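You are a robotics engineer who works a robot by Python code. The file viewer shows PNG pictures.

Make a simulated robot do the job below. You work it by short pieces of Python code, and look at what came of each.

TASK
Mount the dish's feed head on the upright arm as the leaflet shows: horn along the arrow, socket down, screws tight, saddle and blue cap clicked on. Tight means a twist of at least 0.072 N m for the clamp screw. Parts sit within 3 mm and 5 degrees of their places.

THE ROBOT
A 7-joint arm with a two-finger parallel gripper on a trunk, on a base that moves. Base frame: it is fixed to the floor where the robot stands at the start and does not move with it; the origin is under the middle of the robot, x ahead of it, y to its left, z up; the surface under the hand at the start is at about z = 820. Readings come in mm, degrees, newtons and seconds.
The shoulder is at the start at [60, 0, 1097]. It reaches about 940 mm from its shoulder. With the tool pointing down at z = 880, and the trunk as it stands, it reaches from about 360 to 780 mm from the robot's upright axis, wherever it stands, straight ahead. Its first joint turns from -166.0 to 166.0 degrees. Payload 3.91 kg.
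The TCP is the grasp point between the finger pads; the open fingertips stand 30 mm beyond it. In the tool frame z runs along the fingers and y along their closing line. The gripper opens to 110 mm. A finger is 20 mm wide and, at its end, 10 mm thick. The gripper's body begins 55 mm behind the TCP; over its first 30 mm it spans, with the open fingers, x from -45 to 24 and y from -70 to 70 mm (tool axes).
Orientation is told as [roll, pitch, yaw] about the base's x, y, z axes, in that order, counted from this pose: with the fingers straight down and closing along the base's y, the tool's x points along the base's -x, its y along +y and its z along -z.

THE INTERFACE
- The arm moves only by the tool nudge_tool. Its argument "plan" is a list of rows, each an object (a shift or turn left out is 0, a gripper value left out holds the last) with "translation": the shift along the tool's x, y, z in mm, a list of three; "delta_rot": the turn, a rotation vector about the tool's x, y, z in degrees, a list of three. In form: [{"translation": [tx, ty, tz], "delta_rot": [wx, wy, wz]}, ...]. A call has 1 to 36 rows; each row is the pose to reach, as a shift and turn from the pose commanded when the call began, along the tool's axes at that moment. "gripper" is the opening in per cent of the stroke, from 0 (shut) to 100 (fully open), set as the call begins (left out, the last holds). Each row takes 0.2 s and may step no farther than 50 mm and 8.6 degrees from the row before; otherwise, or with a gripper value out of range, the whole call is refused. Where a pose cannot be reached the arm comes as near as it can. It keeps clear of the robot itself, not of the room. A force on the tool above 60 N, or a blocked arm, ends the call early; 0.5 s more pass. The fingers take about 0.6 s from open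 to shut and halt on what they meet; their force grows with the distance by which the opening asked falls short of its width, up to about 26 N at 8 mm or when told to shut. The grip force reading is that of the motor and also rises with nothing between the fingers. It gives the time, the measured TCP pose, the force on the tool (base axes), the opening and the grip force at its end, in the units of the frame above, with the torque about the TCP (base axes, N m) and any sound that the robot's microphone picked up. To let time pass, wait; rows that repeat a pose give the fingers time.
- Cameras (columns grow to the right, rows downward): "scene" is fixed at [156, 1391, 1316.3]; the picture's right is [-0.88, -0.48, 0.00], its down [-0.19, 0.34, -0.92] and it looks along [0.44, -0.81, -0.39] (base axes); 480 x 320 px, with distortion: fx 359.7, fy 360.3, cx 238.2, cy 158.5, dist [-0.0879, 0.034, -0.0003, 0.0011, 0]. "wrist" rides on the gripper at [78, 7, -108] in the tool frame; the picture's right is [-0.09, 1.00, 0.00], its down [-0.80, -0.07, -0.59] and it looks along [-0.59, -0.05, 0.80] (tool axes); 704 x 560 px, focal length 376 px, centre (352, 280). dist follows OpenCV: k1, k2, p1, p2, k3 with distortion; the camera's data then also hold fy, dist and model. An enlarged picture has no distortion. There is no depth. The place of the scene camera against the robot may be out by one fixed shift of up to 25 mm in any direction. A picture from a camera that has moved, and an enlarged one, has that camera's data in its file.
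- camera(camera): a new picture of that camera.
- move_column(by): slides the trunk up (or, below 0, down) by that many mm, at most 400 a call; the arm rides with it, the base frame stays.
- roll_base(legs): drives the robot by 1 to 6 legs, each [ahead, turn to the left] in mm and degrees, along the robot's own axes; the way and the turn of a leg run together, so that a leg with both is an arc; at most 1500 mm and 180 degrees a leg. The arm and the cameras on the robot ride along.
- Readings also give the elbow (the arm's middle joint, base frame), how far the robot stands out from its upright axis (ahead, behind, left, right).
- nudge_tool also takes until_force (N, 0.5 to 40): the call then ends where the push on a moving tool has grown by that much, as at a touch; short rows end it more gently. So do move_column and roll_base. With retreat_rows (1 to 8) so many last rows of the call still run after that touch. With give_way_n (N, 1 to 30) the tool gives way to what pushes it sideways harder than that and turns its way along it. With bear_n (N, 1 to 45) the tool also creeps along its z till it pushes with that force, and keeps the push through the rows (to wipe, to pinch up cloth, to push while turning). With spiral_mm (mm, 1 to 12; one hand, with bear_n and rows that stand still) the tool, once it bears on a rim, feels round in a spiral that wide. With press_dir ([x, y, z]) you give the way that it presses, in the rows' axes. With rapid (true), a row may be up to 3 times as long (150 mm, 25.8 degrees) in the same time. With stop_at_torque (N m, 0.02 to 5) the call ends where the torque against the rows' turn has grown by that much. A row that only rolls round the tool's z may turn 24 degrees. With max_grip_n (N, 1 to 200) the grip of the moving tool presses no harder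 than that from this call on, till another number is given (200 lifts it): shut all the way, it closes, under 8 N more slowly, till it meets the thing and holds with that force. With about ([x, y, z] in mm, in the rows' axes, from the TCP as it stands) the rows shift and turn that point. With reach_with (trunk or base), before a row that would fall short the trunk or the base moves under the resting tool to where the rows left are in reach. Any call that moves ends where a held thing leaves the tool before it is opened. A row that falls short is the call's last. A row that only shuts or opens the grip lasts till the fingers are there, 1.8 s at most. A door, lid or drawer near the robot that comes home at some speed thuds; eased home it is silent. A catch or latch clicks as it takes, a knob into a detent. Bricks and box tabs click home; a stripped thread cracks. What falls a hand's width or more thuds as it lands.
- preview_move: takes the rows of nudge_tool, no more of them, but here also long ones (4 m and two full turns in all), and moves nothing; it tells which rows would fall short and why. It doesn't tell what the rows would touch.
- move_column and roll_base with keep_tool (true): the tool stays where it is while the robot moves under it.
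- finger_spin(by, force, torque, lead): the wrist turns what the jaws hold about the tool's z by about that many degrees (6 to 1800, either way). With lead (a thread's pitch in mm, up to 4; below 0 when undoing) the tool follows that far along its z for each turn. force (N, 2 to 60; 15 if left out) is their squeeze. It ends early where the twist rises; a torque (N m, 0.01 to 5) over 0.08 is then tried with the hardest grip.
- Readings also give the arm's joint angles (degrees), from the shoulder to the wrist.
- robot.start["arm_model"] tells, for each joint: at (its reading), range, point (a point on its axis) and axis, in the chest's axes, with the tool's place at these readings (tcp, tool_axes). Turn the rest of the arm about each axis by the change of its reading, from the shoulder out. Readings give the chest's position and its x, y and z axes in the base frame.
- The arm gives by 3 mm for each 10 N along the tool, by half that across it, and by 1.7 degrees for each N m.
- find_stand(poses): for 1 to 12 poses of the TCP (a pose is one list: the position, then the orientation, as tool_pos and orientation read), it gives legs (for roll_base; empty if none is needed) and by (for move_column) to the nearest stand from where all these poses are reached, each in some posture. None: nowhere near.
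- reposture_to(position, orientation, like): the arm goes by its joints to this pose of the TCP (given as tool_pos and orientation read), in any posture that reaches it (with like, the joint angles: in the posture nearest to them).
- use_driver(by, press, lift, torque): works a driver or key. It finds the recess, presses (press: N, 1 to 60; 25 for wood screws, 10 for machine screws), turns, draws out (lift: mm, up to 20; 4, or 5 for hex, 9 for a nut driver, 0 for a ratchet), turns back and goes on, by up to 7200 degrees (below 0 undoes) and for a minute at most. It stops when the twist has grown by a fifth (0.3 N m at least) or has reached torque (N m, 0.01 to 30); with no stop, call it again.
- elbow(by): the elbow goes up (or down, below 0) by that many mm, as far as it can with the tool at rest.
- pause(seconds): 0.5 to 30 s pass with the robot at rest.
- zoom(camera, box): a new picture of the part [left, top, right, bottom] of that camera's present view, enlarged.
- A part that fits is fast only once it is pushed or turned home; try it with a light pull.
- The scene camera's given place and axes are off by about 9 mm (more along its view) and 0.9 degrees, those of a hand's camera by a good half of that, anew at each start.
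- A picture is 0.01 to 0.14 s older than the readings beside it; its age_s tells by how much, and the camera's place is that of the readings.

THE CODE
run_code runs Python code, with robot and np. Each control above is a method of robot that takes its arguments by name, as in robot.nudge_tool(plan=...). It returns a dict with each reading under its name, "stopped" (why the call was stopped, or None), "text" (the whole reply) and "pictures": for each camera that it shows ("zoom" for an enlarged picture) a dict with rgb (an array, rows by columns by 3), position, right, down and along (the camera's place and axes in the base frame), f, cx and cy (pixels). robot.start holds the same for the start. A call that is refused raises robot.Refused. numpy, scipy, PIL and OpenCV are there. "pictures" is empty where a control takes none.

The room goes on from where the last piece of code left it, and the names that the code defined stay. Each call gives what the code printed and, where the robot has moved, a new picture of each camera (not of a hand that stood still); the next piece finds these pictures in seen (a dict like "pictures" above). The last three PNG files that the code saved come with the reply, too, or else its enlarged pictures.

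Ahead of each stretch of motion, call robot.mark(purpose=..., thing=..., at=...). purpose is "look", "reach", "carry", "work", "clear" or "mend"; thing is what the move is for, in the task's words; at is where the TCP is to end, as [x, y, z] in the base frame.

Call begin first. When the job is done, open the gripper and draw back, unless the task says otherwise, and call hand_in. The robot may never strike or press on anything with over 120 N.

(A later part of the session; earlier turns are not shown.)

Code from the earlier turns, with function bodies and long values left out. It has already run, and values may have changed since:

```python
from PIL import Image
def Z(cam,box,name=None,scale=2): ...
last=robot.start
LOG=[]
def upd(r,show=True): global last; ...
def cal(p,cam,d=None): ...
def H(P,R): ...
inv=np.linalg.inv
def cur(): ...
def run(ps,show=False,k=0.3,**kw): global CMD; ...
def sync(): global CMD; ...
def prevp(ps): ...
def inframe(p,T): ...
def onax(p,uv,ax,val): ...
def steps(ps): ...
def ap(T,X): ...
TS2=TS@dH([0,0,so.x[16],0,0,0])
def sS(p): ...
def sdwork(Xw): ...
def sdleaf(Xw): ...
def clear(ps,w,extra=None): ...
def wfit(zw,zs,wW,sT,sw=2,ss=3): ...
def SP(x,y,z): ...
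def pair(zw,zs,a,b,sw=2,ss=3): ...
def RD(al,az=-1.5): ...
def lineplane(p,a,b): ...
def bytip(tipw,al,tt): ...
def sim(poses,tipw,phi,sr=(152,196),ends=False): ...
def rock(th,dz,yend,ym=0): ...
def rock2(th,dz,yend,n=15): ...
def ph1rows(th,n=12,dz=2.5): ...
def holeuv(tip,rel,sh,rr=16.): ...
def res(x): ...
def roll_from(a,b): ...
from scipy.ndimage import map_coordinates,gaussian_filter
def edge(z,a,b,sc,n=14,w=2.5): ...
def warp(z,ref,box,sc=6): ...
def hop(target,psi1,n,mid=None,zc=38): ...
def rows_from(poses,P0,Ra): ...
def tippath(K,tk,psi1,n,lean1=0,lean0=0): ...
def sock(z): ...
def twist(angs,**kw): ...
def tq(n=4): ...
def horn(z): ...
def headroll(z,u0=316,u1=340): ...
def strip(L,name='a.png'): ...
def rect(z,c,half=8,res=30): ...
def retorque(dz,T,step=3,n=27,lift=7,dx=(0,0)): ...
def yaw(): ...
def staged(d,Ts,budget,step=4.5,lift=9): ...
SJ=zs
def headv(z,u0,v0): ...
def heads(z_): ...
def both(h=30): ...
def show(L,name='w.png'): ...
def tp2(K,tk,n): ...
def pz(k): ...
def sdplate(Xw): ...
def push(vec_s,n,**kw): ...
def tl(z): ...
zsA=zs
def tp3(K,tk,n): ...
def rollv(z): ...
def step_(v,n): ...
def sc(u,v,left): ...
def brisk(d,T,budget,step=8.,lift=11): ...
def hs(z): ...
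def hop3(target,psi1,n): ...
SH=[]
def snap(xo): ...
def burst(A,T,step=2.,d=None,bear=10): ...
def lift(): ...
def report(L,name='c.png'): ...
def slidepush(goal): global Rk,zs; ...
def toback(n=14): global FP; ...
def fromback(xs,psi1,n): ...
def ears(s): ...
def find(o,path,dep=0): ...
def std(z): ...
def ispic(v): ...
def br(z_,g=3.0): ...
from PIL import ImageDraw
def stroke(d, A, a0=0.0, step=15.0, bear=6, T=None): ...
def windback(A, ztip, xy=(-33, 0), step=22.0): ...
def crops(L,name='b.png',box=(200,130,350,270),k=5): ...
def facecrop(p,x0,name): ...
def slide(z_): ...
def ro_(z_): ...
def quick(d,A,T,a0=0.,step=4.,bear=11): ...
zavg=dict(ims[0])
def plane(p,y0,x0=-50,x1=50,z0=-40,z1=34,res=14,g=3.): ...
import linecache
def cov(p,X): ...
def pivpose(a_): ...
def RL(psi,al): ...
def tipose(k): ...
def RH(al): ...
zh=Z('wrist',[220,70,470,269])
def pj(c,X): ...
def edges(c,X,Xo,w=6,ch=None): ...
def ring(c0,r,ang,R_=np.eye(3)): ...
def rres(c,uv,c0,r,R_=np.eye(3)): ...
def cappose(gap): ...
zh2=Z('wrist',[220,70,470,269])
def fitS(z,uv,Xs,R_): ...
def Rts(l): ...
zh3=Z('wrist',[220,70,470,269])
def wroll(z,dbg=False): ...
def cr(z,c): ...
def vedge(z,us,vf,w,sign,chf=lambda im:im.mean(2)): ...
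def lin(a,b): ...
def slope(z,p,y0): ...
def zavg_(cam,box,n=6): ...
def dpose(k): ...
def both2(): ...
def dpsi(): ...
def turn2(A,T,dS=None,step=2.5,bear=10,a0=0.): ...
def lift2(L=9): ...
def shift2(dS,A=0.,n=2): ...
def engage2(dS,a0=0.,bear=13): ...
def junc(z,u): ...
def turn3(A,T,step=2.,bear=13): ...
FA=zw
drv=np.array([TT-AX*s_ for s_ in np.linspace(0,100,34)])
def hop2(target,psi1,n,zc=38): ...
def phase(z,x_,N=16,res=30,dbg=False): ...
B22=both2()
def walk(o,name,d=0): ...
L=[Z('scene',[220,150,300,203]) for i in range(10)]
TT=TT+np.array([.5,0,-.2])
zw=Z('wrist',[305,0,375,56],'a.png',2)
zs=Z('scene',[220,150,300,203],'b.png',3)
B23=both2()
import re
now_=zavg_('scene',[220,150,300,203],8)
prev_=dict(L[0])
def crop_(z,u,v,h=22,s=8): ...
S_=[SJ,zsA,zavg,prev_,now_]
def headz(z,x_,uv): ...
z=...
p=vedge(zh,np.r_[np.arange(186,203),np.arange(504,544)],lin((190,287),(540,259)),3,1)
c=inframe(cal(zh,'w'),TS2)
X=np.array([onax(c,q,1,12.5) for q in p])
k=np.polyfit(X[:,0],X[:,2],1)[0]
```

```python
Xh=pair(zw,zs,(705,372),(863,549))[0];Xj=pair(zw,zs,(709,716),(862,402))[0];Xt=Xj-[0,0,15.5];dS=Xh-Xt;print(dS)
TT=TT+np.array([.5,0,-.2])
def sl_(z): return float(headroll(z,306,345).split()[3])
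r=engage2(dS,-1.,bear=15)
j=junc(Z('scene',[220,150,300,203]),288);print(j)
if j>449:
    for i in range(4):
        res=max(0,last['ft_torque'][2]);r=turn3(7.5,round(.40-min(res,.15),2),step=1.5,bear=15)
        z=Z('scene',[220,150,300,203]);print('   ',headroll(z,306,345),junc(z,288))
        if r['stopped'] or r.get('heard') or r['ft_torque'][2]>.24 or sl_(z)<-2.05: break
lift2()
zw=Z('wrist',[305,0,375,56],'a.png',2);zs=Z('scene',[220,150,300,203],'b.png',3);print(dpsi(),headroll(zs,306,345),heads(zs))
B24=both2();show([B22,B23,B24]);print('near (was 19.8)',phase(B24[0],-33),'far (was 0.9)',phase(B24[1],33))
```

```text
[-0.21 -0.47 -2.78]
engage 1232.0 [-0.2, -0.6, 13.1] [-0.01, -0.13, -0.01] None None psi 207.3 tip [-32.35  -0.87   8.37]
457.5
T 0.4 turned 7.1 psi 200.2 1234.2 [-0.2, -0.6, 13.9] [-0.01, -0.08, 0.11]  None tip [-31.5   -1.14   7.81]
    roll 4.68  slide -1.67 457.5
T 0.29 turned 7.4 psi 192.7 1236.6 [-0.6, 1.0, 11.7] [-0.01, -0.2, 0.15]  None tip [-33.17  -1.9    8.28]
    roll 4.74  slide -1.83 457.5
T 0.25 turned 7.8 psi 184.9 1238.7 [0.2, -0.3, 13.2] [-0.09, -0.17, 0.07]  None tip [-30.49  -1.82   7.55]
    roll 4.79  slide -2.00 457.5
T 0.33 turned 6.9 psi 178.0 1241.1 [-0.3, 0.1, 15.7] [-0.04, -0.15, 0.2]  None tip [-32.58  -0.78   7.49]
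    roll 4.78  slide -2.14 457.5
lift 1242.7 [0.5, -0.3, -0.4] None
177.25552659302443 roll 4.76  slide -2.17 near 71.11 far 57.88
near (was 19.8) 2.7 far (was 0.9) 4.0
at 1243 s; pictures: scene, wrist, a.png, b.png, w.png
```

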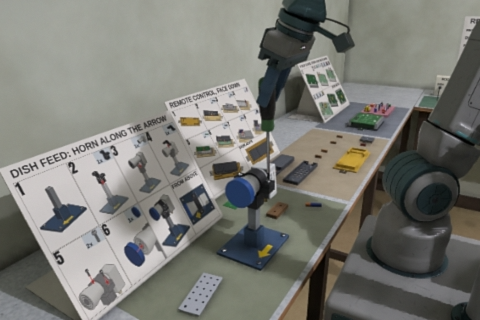

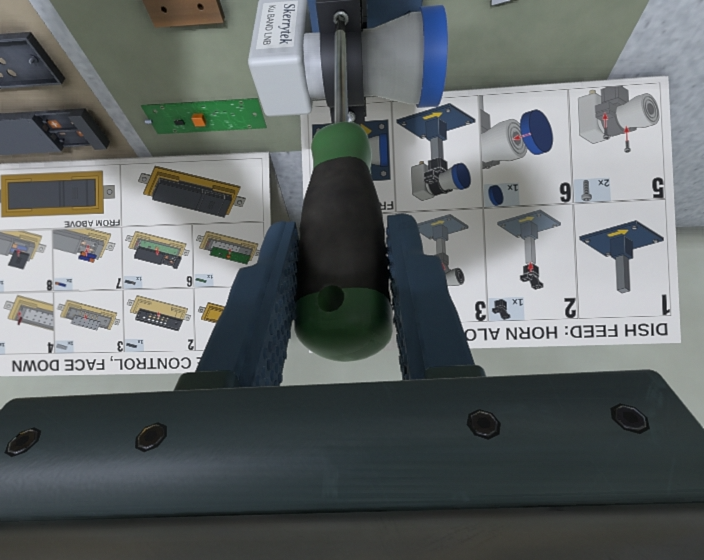

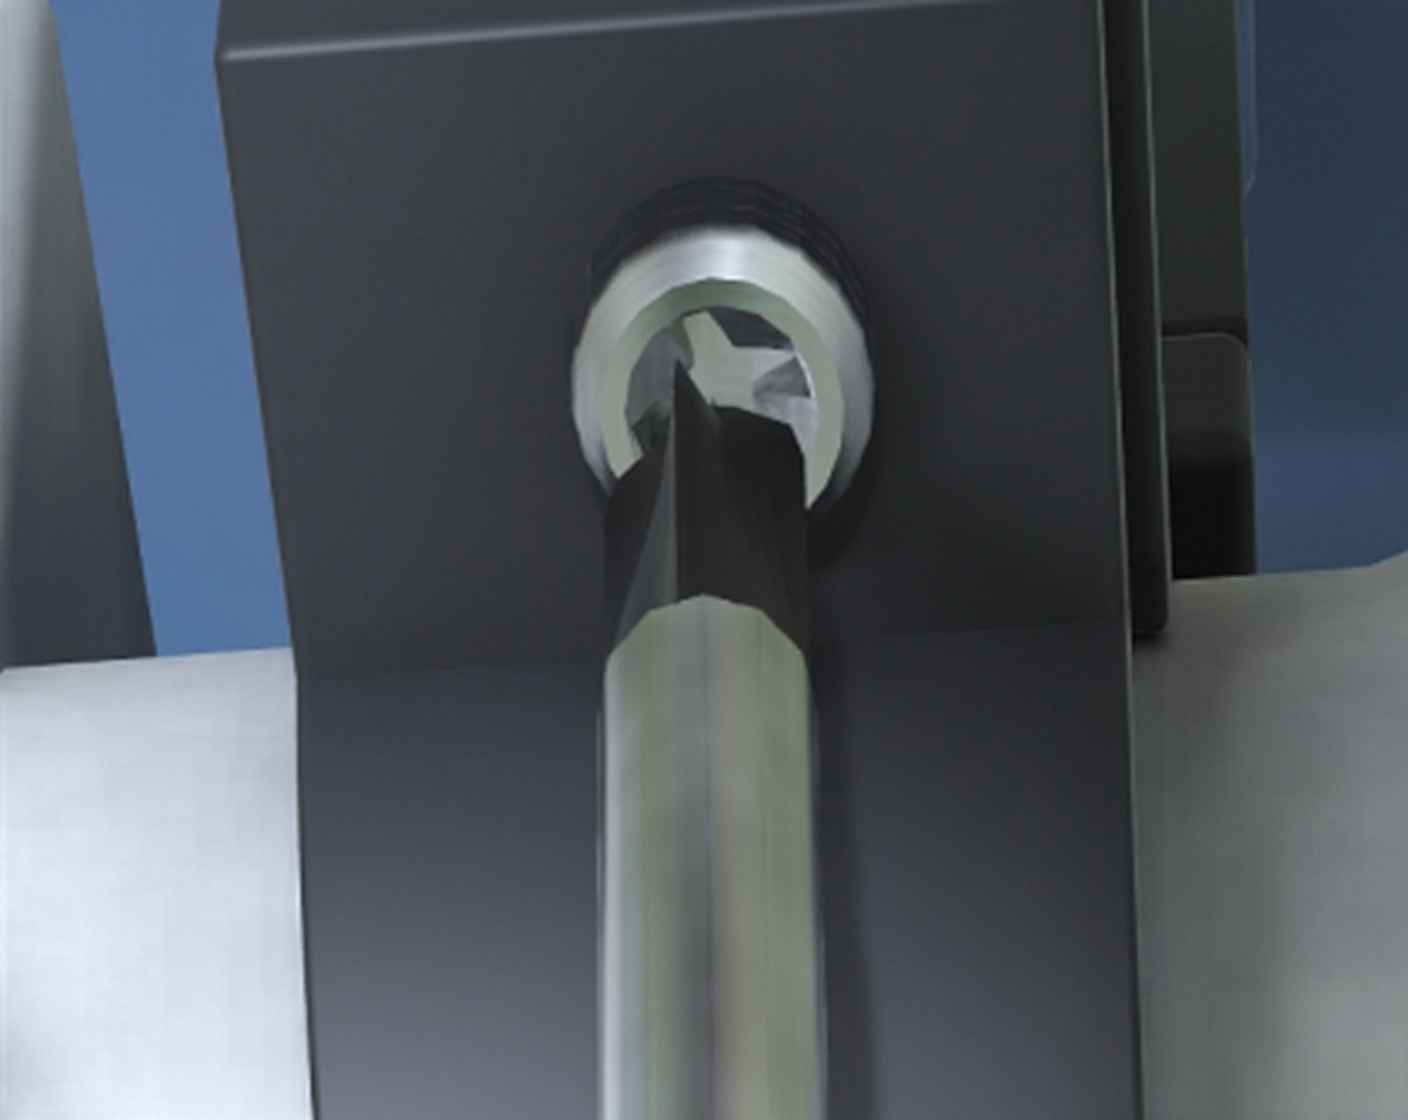

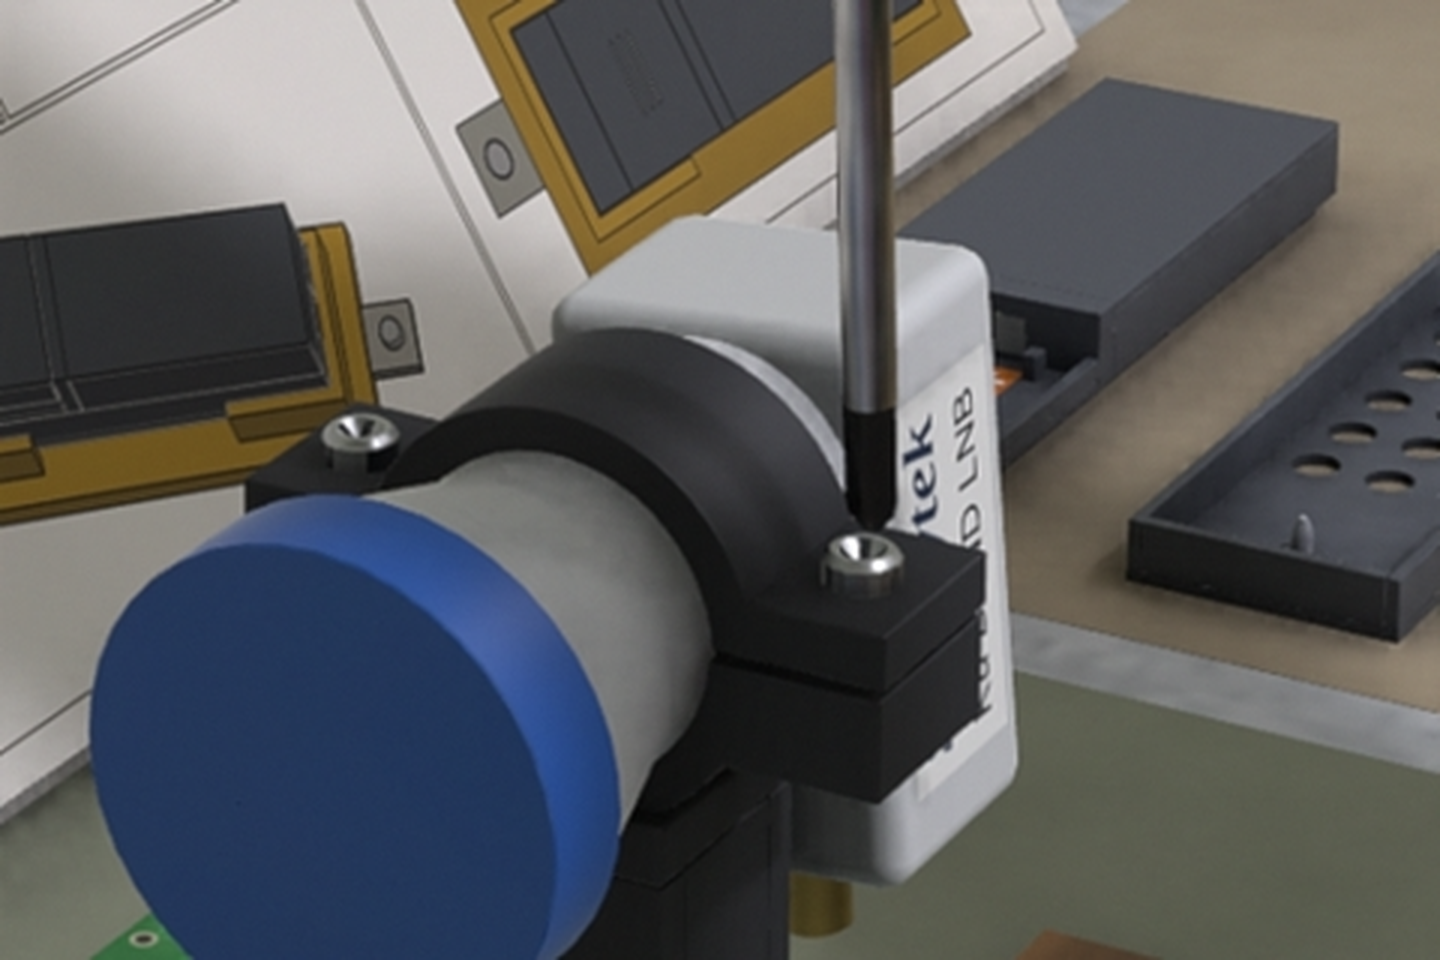

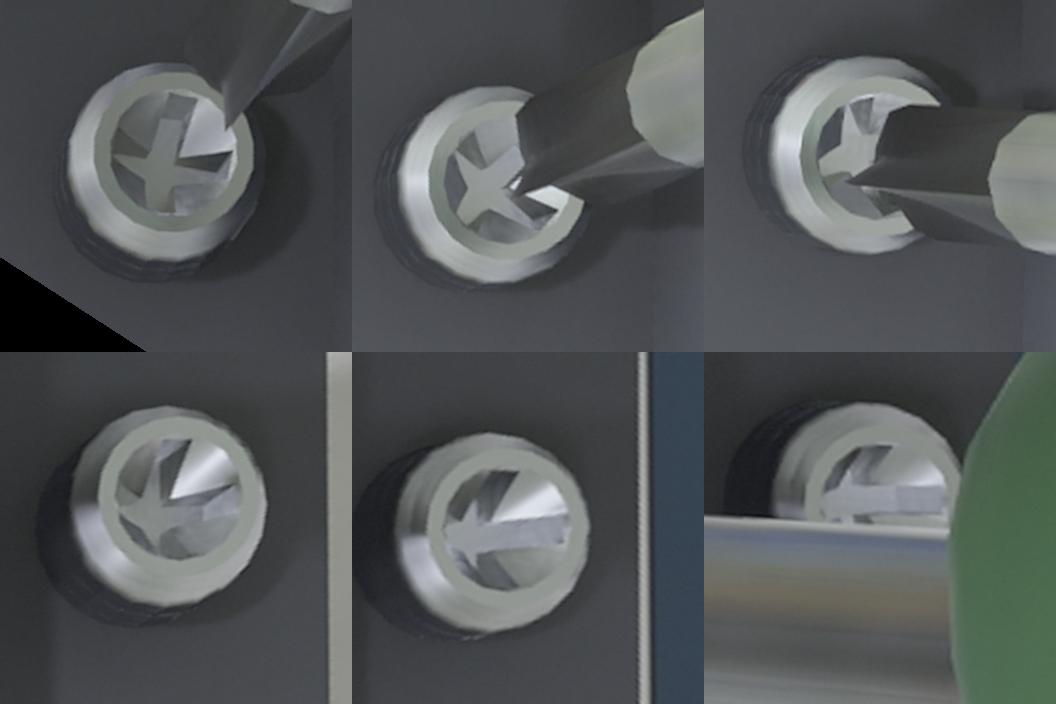

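```python
zn=zavg_('wrist',[240,0,455,171],3)
c=inframe(cal(zn,'w'),TS2);res=9
ys,xs=np.meshgrid(np.arange(-70,75,1/res),np.arange(-45,45,1/res))
p=pj(c,np.c_[xs.ravel(),ys.ravel(),.3+0*xs.ravel()+.42*xs.ravel()*0]);im=np.dstack([map_coordinates(zn['rgb'][...,k],[p[:,1]-.5,p[:,0]-.5],order=3).reshape(xs.shape) for k in range(3)])
I=Image.fromarray((255*(np.clip(im,0,255)/255)**.7).astype('uint8'));d=ImageDraw.Draw(I)
for y_ in range(-60,75,10): d.line([(y_+70)*res,0,(y_+70)*res,25],fill=(255,0,0));d.text(((y_+70)*res+2,26),str(y_),fill=(255,255,0))
I.save('a.png');print(c['position'])
zl=Z('scene',[165,172,230,232],'b.png',3)
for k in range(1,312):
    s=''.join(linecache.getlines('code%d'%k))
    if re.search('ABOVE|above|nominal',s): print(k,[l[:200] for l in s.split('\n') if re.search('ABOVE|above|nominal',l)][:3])
```

```text
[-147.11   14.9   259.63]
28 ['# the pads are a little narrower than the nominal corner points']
at 1243 s; pictures: a.png, b.png
```

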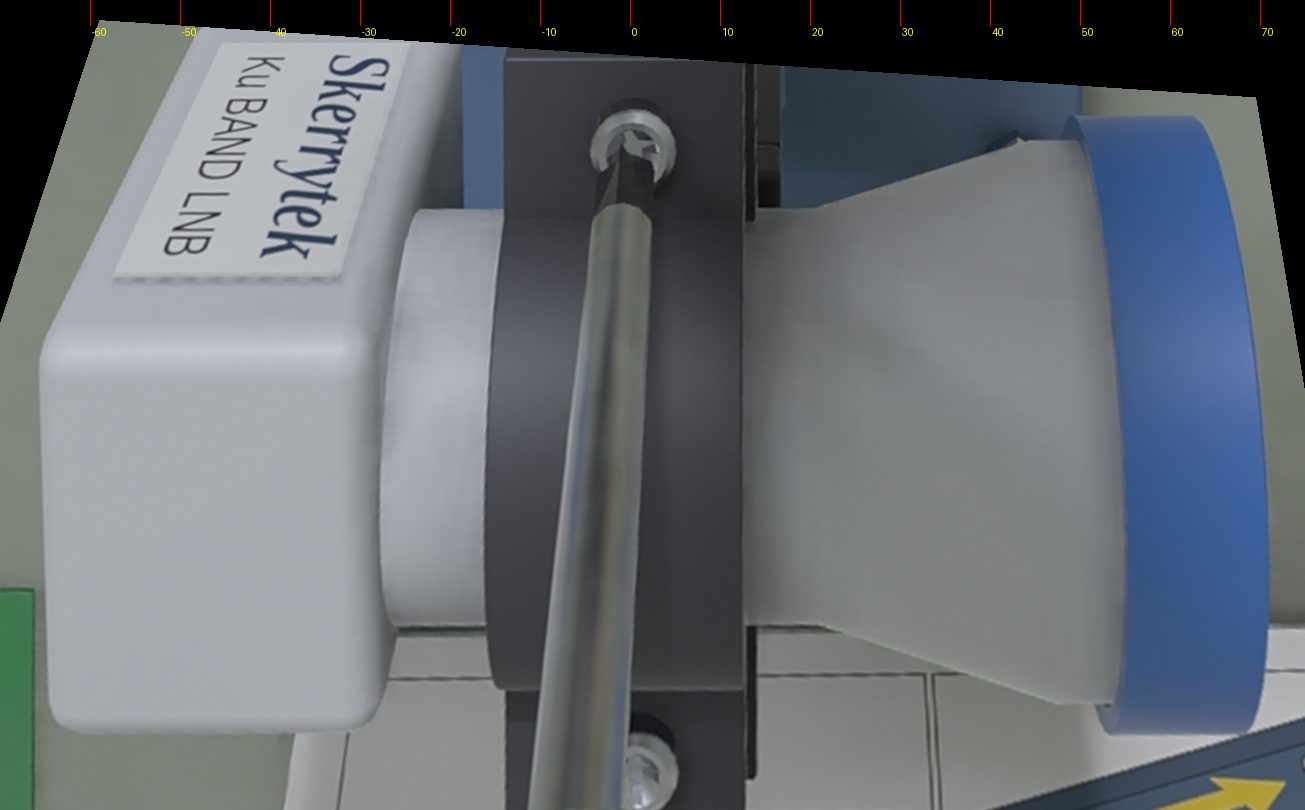

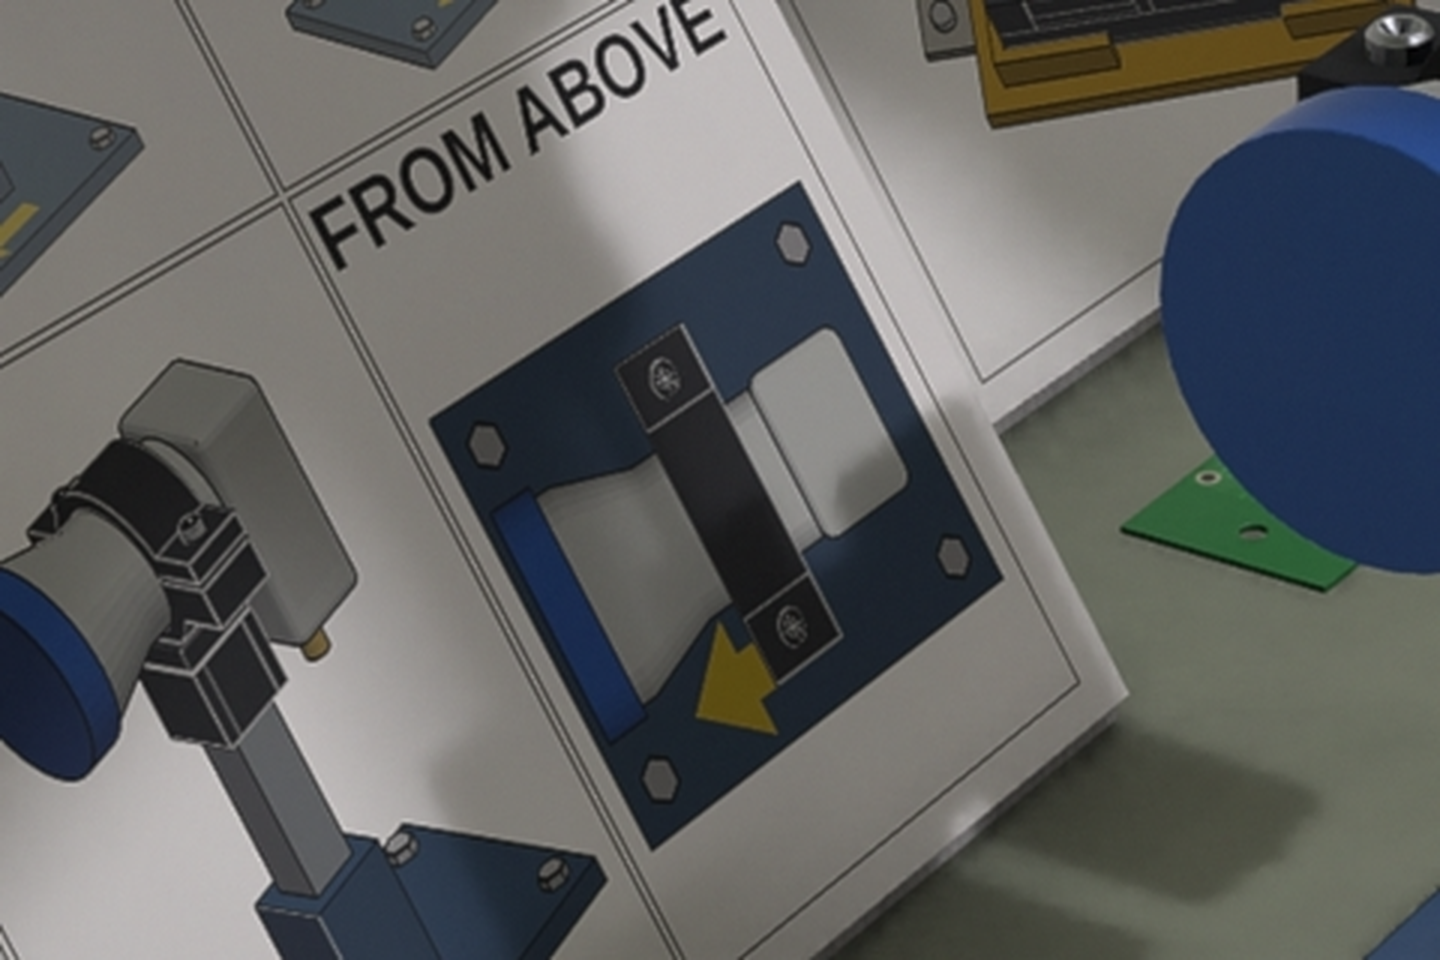

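```python
import cv2
zl=zavg_('scene',[165,172,230,232],6)
src=np.float32([[430,420],[802,181],[1003,578],[651,850]])/3-.5;Wd,Hd=140,110;res=9
M=cv2.getPerspectiveTransform(src,np.float32([[0,0],[Wd*res,0],[Wd*res,Hd*res],[0,Hd*res]])+20)
im=cv2.warpPerspective(zl['rgb'].astype('float32'),M,(Wd*res+40,Hd*res+40),flags=cv2.INTER_CUBIC)
Image.fromarray((255*(np.clip(im,0,255)/255)**.6).astype('uint8')).save('a.png')
```

```text
at 1243 s; pictures: a.png
```

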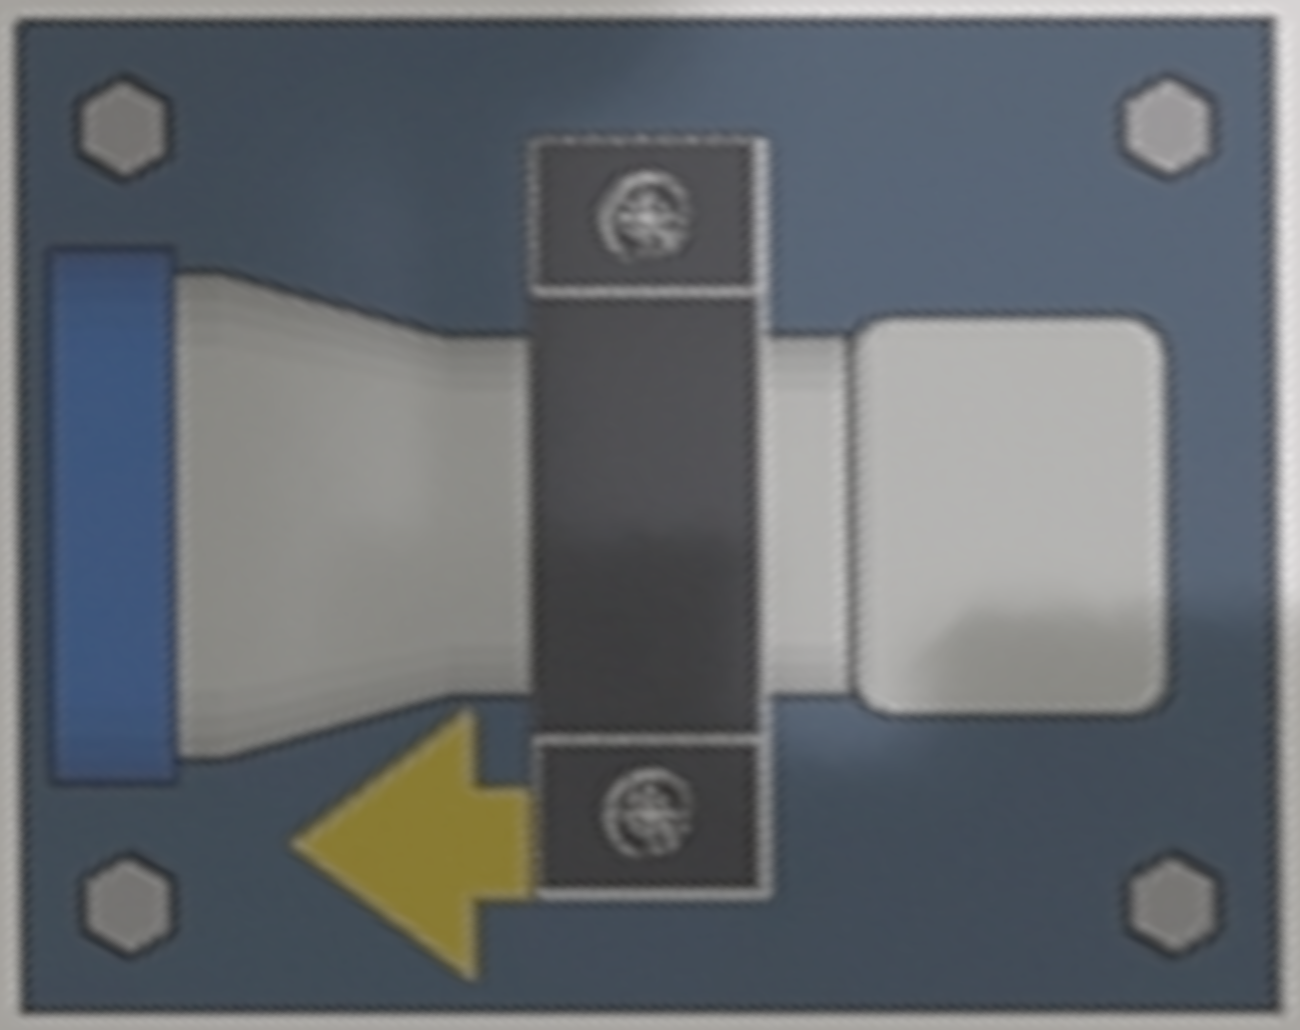

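```python
sync();ps=hop2([33.5,0.5,15.5],246,11);a=clear(ps,33,drv);print(steps(ps));pr=prevp(ps);assert 'every row' in pr['text'] and a[:,0].min()>6
robot.mark(purpose='mend',thing='clamp screw: go to the first one',at=[float(v) for v in ps[-1][0]])
r=run(ps,k=1)
zw=Z('wrist',[305,0,375,56],'a.png',2);zs=Z('scene',[220,150,300,203],'b.png',3);print(dpsi(),r['force'],headroll(zs,306,345),heads(zs))
FB=zw;print('far (seat 21.3)',phase(zw,33));Image.fromarray(np.hstack([rect(p,[33,0,12],res=22) for p in (FA,FB)])).save('c.png')
```

```text
clearance work/leaflet/table [ 10.82 162.13 174.16] [ 0 10 10]
(np.float64(15.004651800154766), np.float64(6.8744473406975715))
11 every row is in reach
t 1245.3 pos [ 506.73  769.29 1180.44] ori [ 33.32  -0.07 -23.55] F [-0.3, 0.7, -2.0] T [0.0, -0.02, 0.01] w 32.6 g 26.2 stop None {}
  q [-54.9, -15.2, -36.2, 107.2, 7.6, 71.4, -51.1] elbow [142.4, 594.1, 1365.5] chest z 988.0
246.1544818399713 [-0.3, 0.7, -2.0] roll 4.77  slide -2.13 near 71.11 far 57.87
far (seat 21.3) 15.7
at 1245 s; pictures: scene, wrist, a.png, b.png, c.png
```

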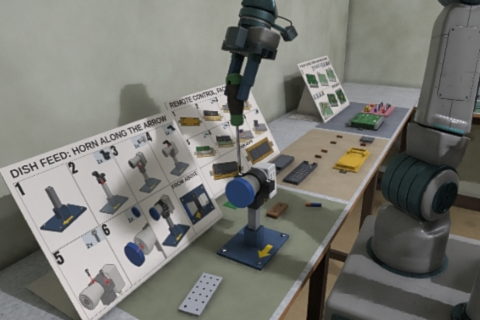

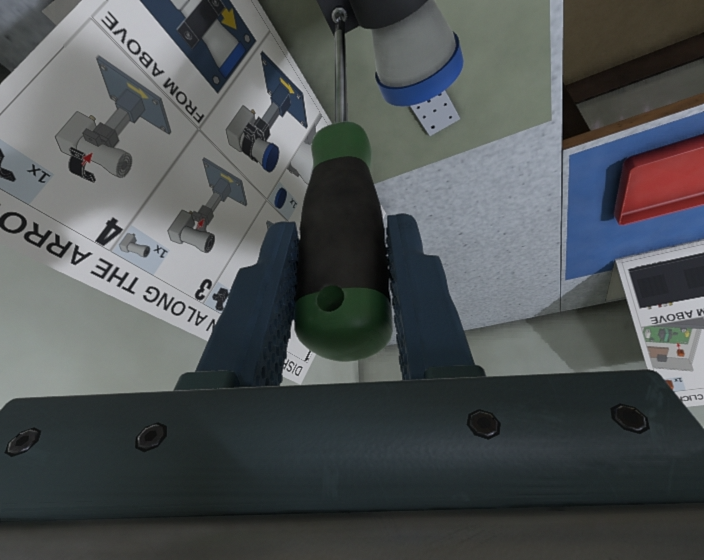

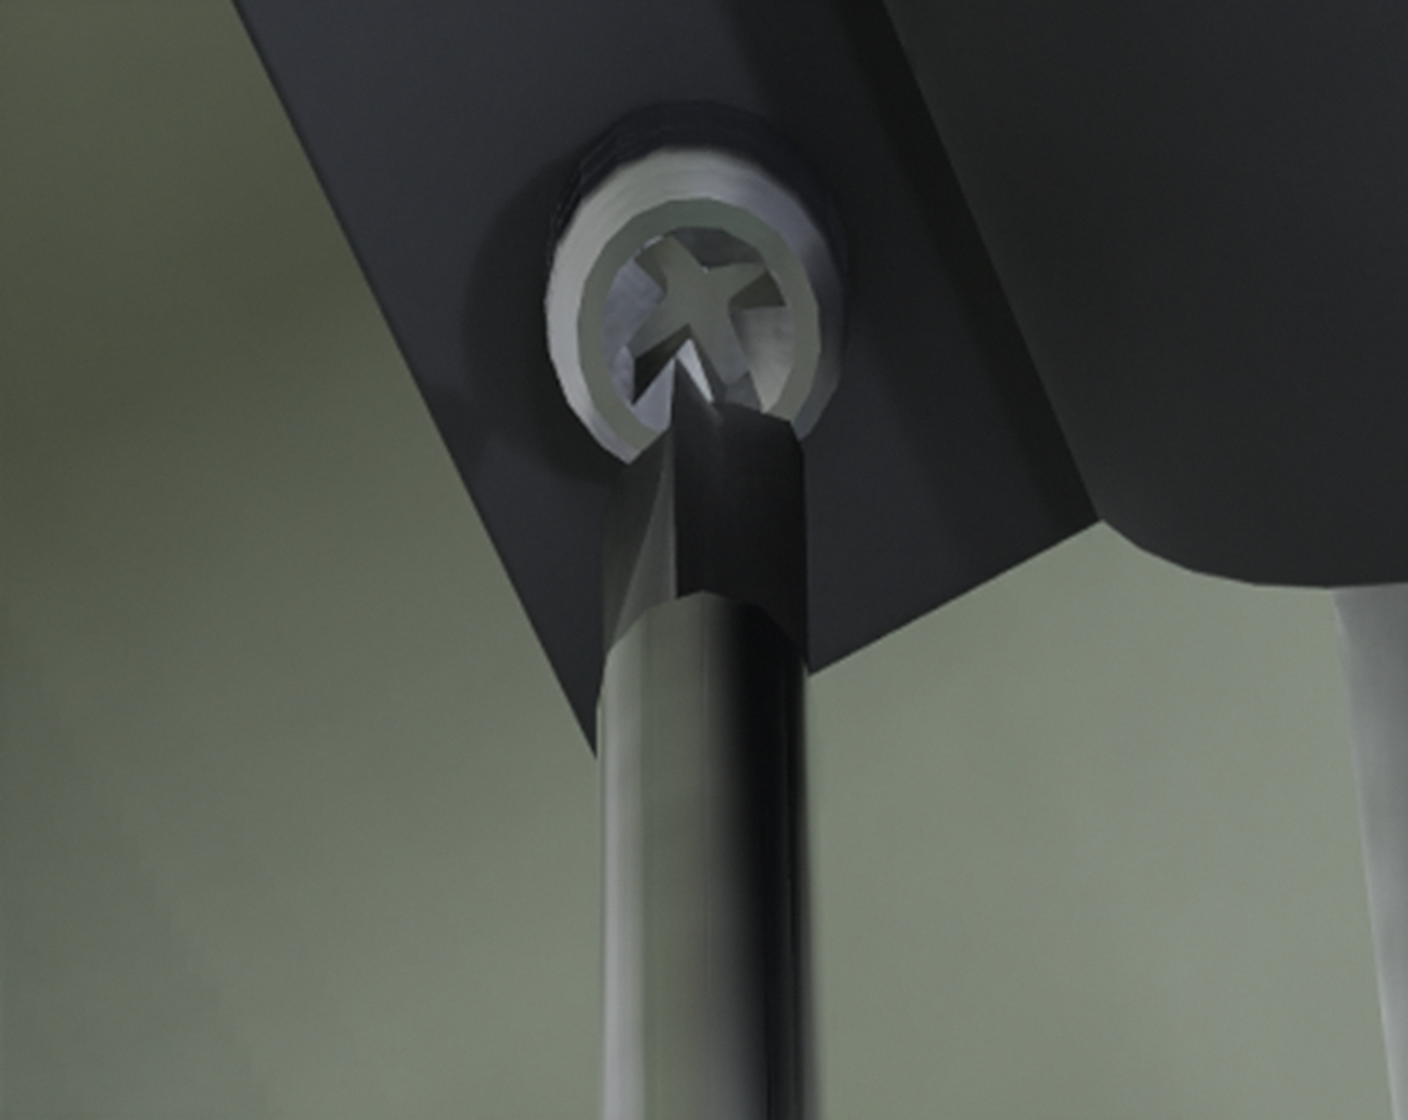

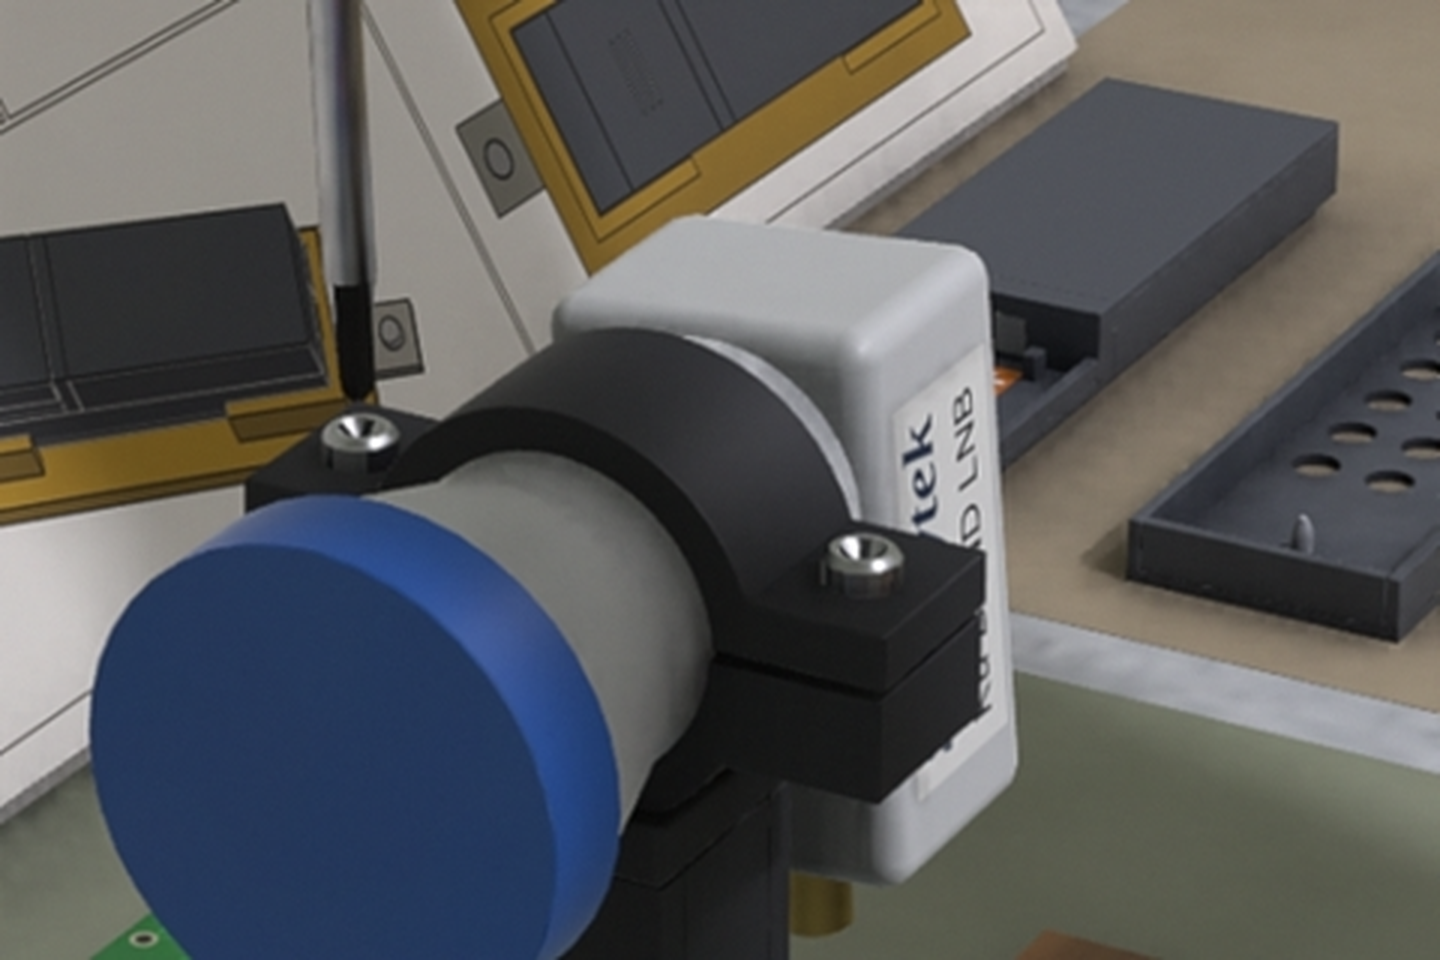

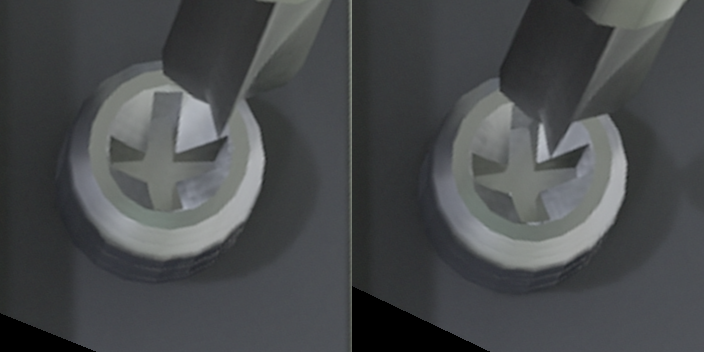

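```python
Xh=pair(zw,zs,(699,328),(360,428))[0];Xj=pair(zw,zs,(705,701),(353,282))[0];Xt=Xj-[0,0,15.5];dS=Xh-Xt;print(dS)
def engage2(dS,a0=0.,bear=13):
    R_=cur()[1];dn=R_.T@np.array([0,0,-1.]);lat=R_.T@TS2[:3,:3]@np.array([dS[0],dS[1],0]);dz=-dS[2]+2
    rows=[dict(translation=(lat+dn*dz*t).tolist(),delta_rot=(dn*a0).tolist()) for t in (.1,.5,.85,1,1,1)]
    r=upd(robot.nudge_tool(plan=rows,about=TT.tolist(),bear_n=bear,press_dir=dn.tolist()),False)
    print('engage',r['t'],r['force'],r['ft_torque'],r['stopped'],r.get('heard'),'psi %.1f'%dpsi(),'tip',ap(inv(TS2),ap(H(*cur()),TT)));return r
robot.mark(purpose='mend',thing='clamp screw: retighten',at=[float(v) for v in cur()[0]-[0,0,7]])
shift2([dS[0],dS[1],0],A=-9.5,n=2)
r=engage2([0,0,dS[2]],0.,bear=14)
j=junc(Z('scene',[220,150,300,203]),120);print(j)
if j>332:
    r=turn3(18,.10,step=1.5,bear=14)
    if r['stopped']: r=turn3(21,round(.27-min(.1,max(0,r['ft_torque'][2])),2),step=1.5,bear=14)
lift2()
zw=Z('wrist',[305,0,375,56],'a.png',2);zs=Z('scene',[220,150,300,203],'b.png',3);print(dpsi(),headroll(zs,306,345),heads(zs))
FC_=zw;print('far (seat 21.3)',phase(zw,33));Image.fromarray(np.hstack([rect(p,[33,0,12],res=22) for p in (FA,FB,FC_)])).save('c.png')
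```

```text
[-0.27 -1.05 -3.59]
engage 1247.7 [0.4, 0.6, 13.3] [0.27, -0.06, 0.04] None None psi 255.4 tip [34.59  1.89  9.27]
337.5
T 0.1 turned 1.6 psi 253.8 1249.2 [-0.7, 0.5, 0.7] [-0.08, 0.03, 0.11] stopped in row 3: the torque grew  None tip [34.63  1.19  9.02]
T 0.17 turned 1.9 psi 251.9 1250.7 [-0.2, -0.7, -0.3] [-0.23, 0.04, 0.11] stopped in row 4: the torque grew  None tip [35.45  1.26  8.23]
lift 1251.8 [-0.7, -0.3, -1.3] None
251.76448340251778 roll 4.75  slide -2.15 near 71.12 far 57.89
far (seat 21.3) 19.3
at 1252 s; pictures: scene, wrist, a.png, b.png, c.png
```

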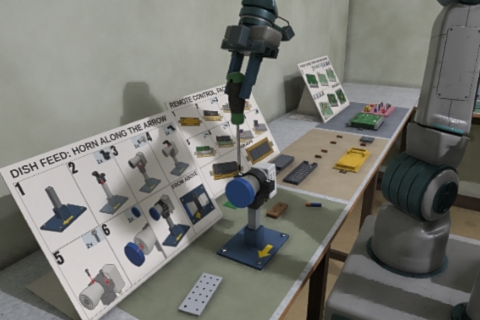

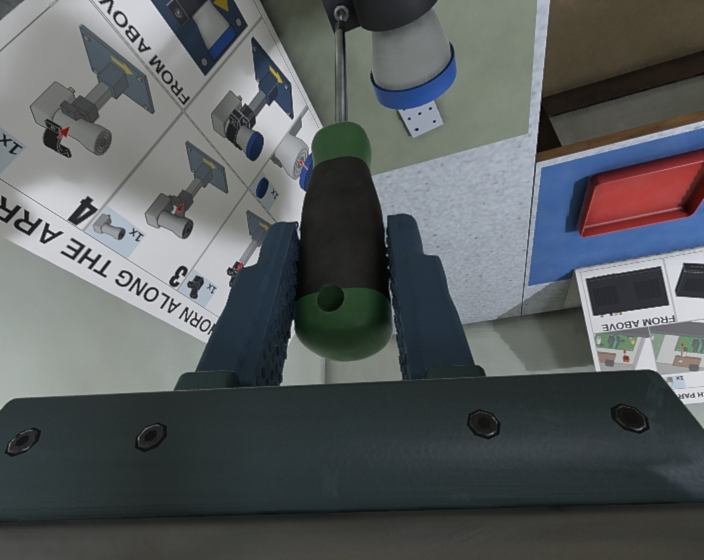

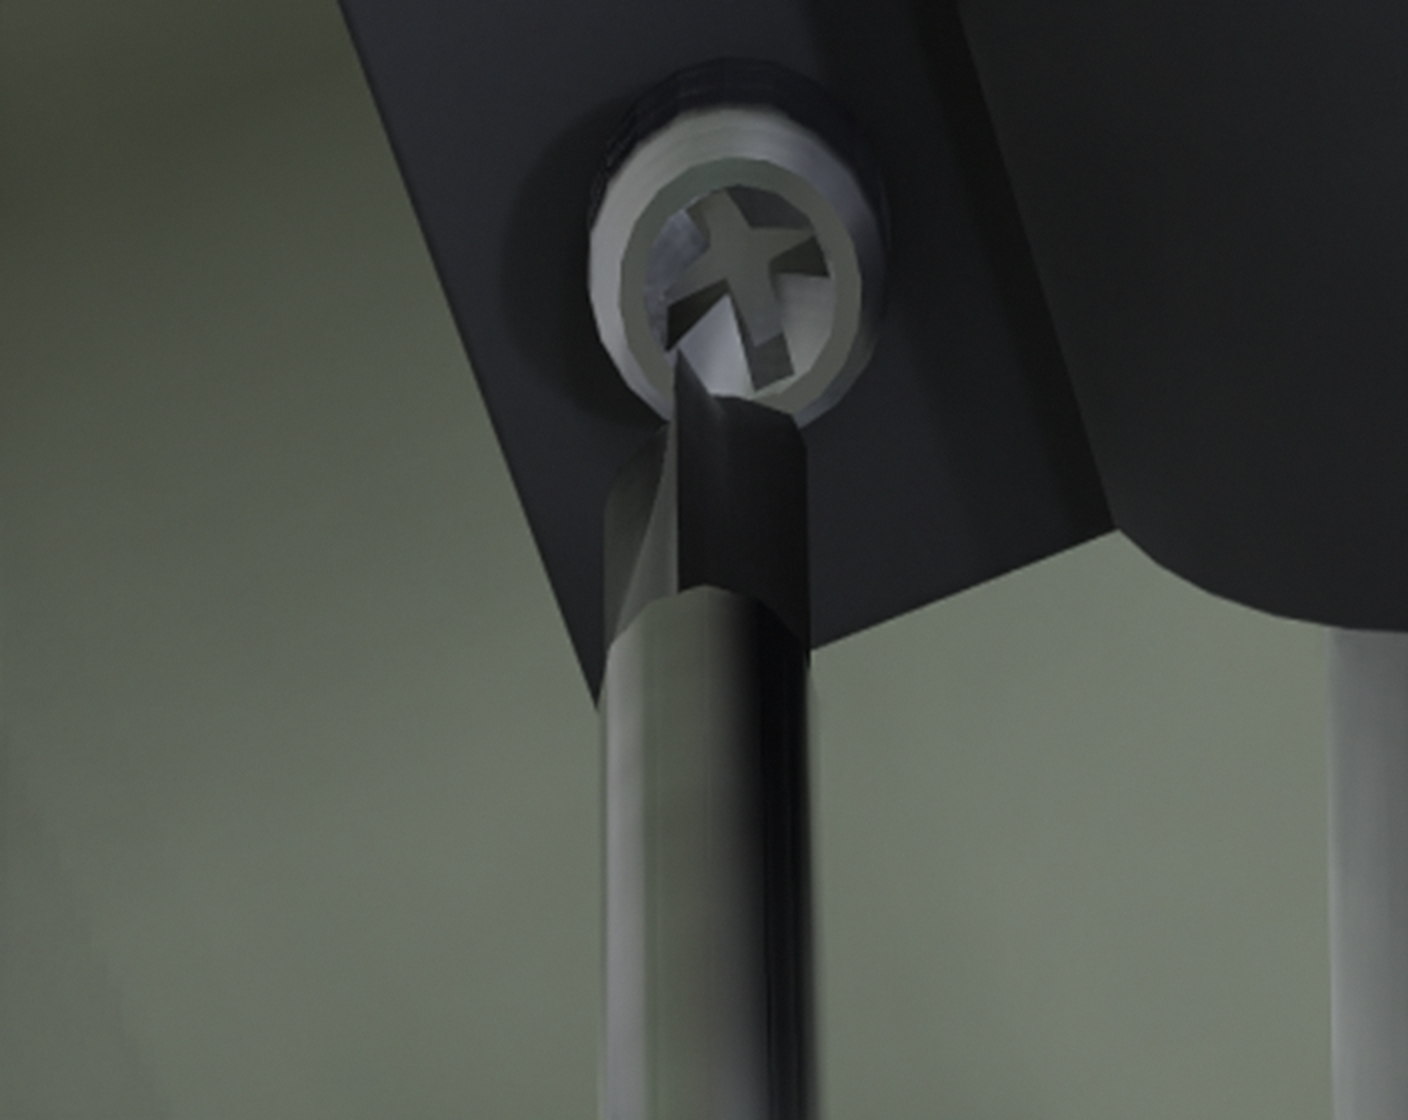

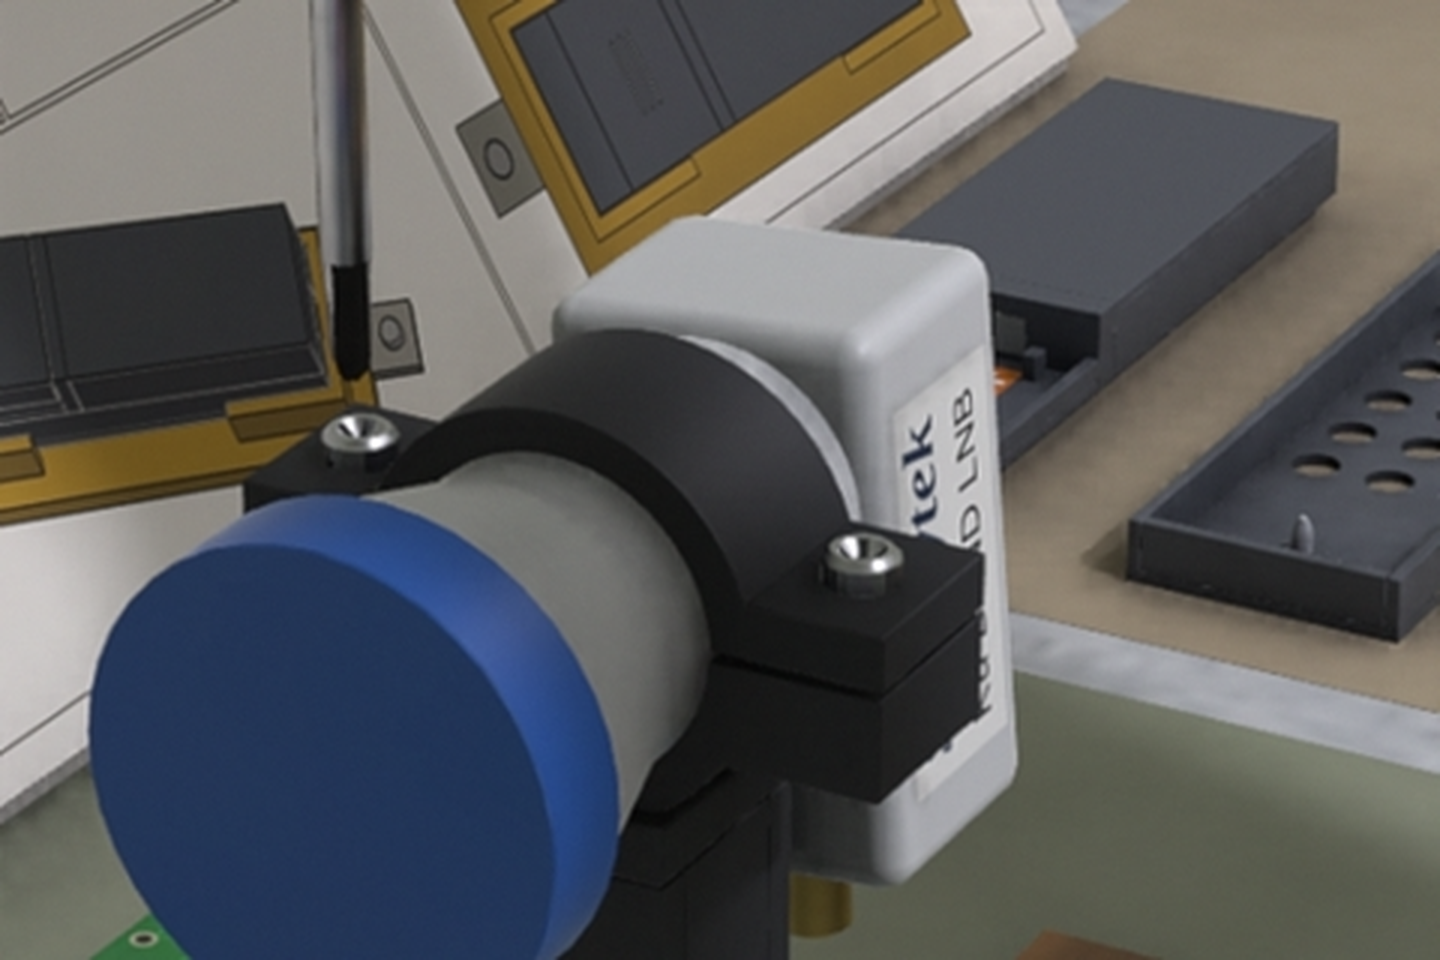

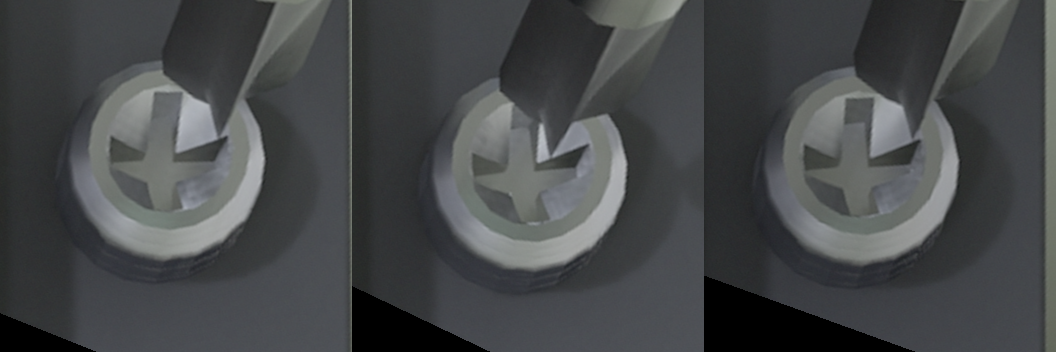

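```python
z0_=Z('scene',[220,150,300,203]);print(z0_['f'],z0_['cx'],z0_['cy'])
Xn=np.array([[-33,0,10.4]]);Xf=np.array([[33,0,10.4]]);v0=pj(sS(z0_),Xn)[0];out=[]
for dy in np.arange(-.1,.42,.02):
    z=robot.zoom(camera='scene',box=[220,150+float(dy),300,203+float(dy)])['pictures']['zoom'];z={k:(np.array(v) if isinstance(v,list) else v) for k,v in z.items()}
    sh=pj(sS(z),Xn)[0]-v0;out.append((sh[1]*.372,headv(z,287,178)*.372,headv(z,119.5,141)*.385))
print(np.round(out,3).tolist())
```

```text
2152.5 108.9 52.0
[[0.186, 71.339, 58.013], [0.186, 71.346, 58.011], [0.186, 71.337, 58.014], [0.0, 71.117, 57.888], [0.0, 71.116, 57.89], [0.0, 71.116, 57.889], [0.0, 71.115, 57.891], [0.0, 71.116, 57.884], [-0.186, 71.051, 57.599], [-0.186, 71.059, 57.592], [-0.186, 71.051, 57.591], [-0.186, 71.05, 57.592], [-0.186, 71.045, 57.593], [-0.484, 70.73, 57.398], [-0.484, 70.721, 57.397], [-0.484, 70.721, 57.401], [-0.484, 70.721, 57.397], [-0.484, 70.715, 57.397], [-0.744, 70.42, 57.13], [-0.744, 70.425, 57.123], [-0.744, 70.433, 57.126], [-0.744, 70.427, 57.128], [-0.744, 70.428, 57.13], [-0.967, 70.24, 56.96], [-0.967, 70.241, 56.953], [-0.967, 70.231, 56.962]]
at 1252 s; pictures: 2722_zoom.png, 2723_zoom.png, 2724_zoom.png
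```

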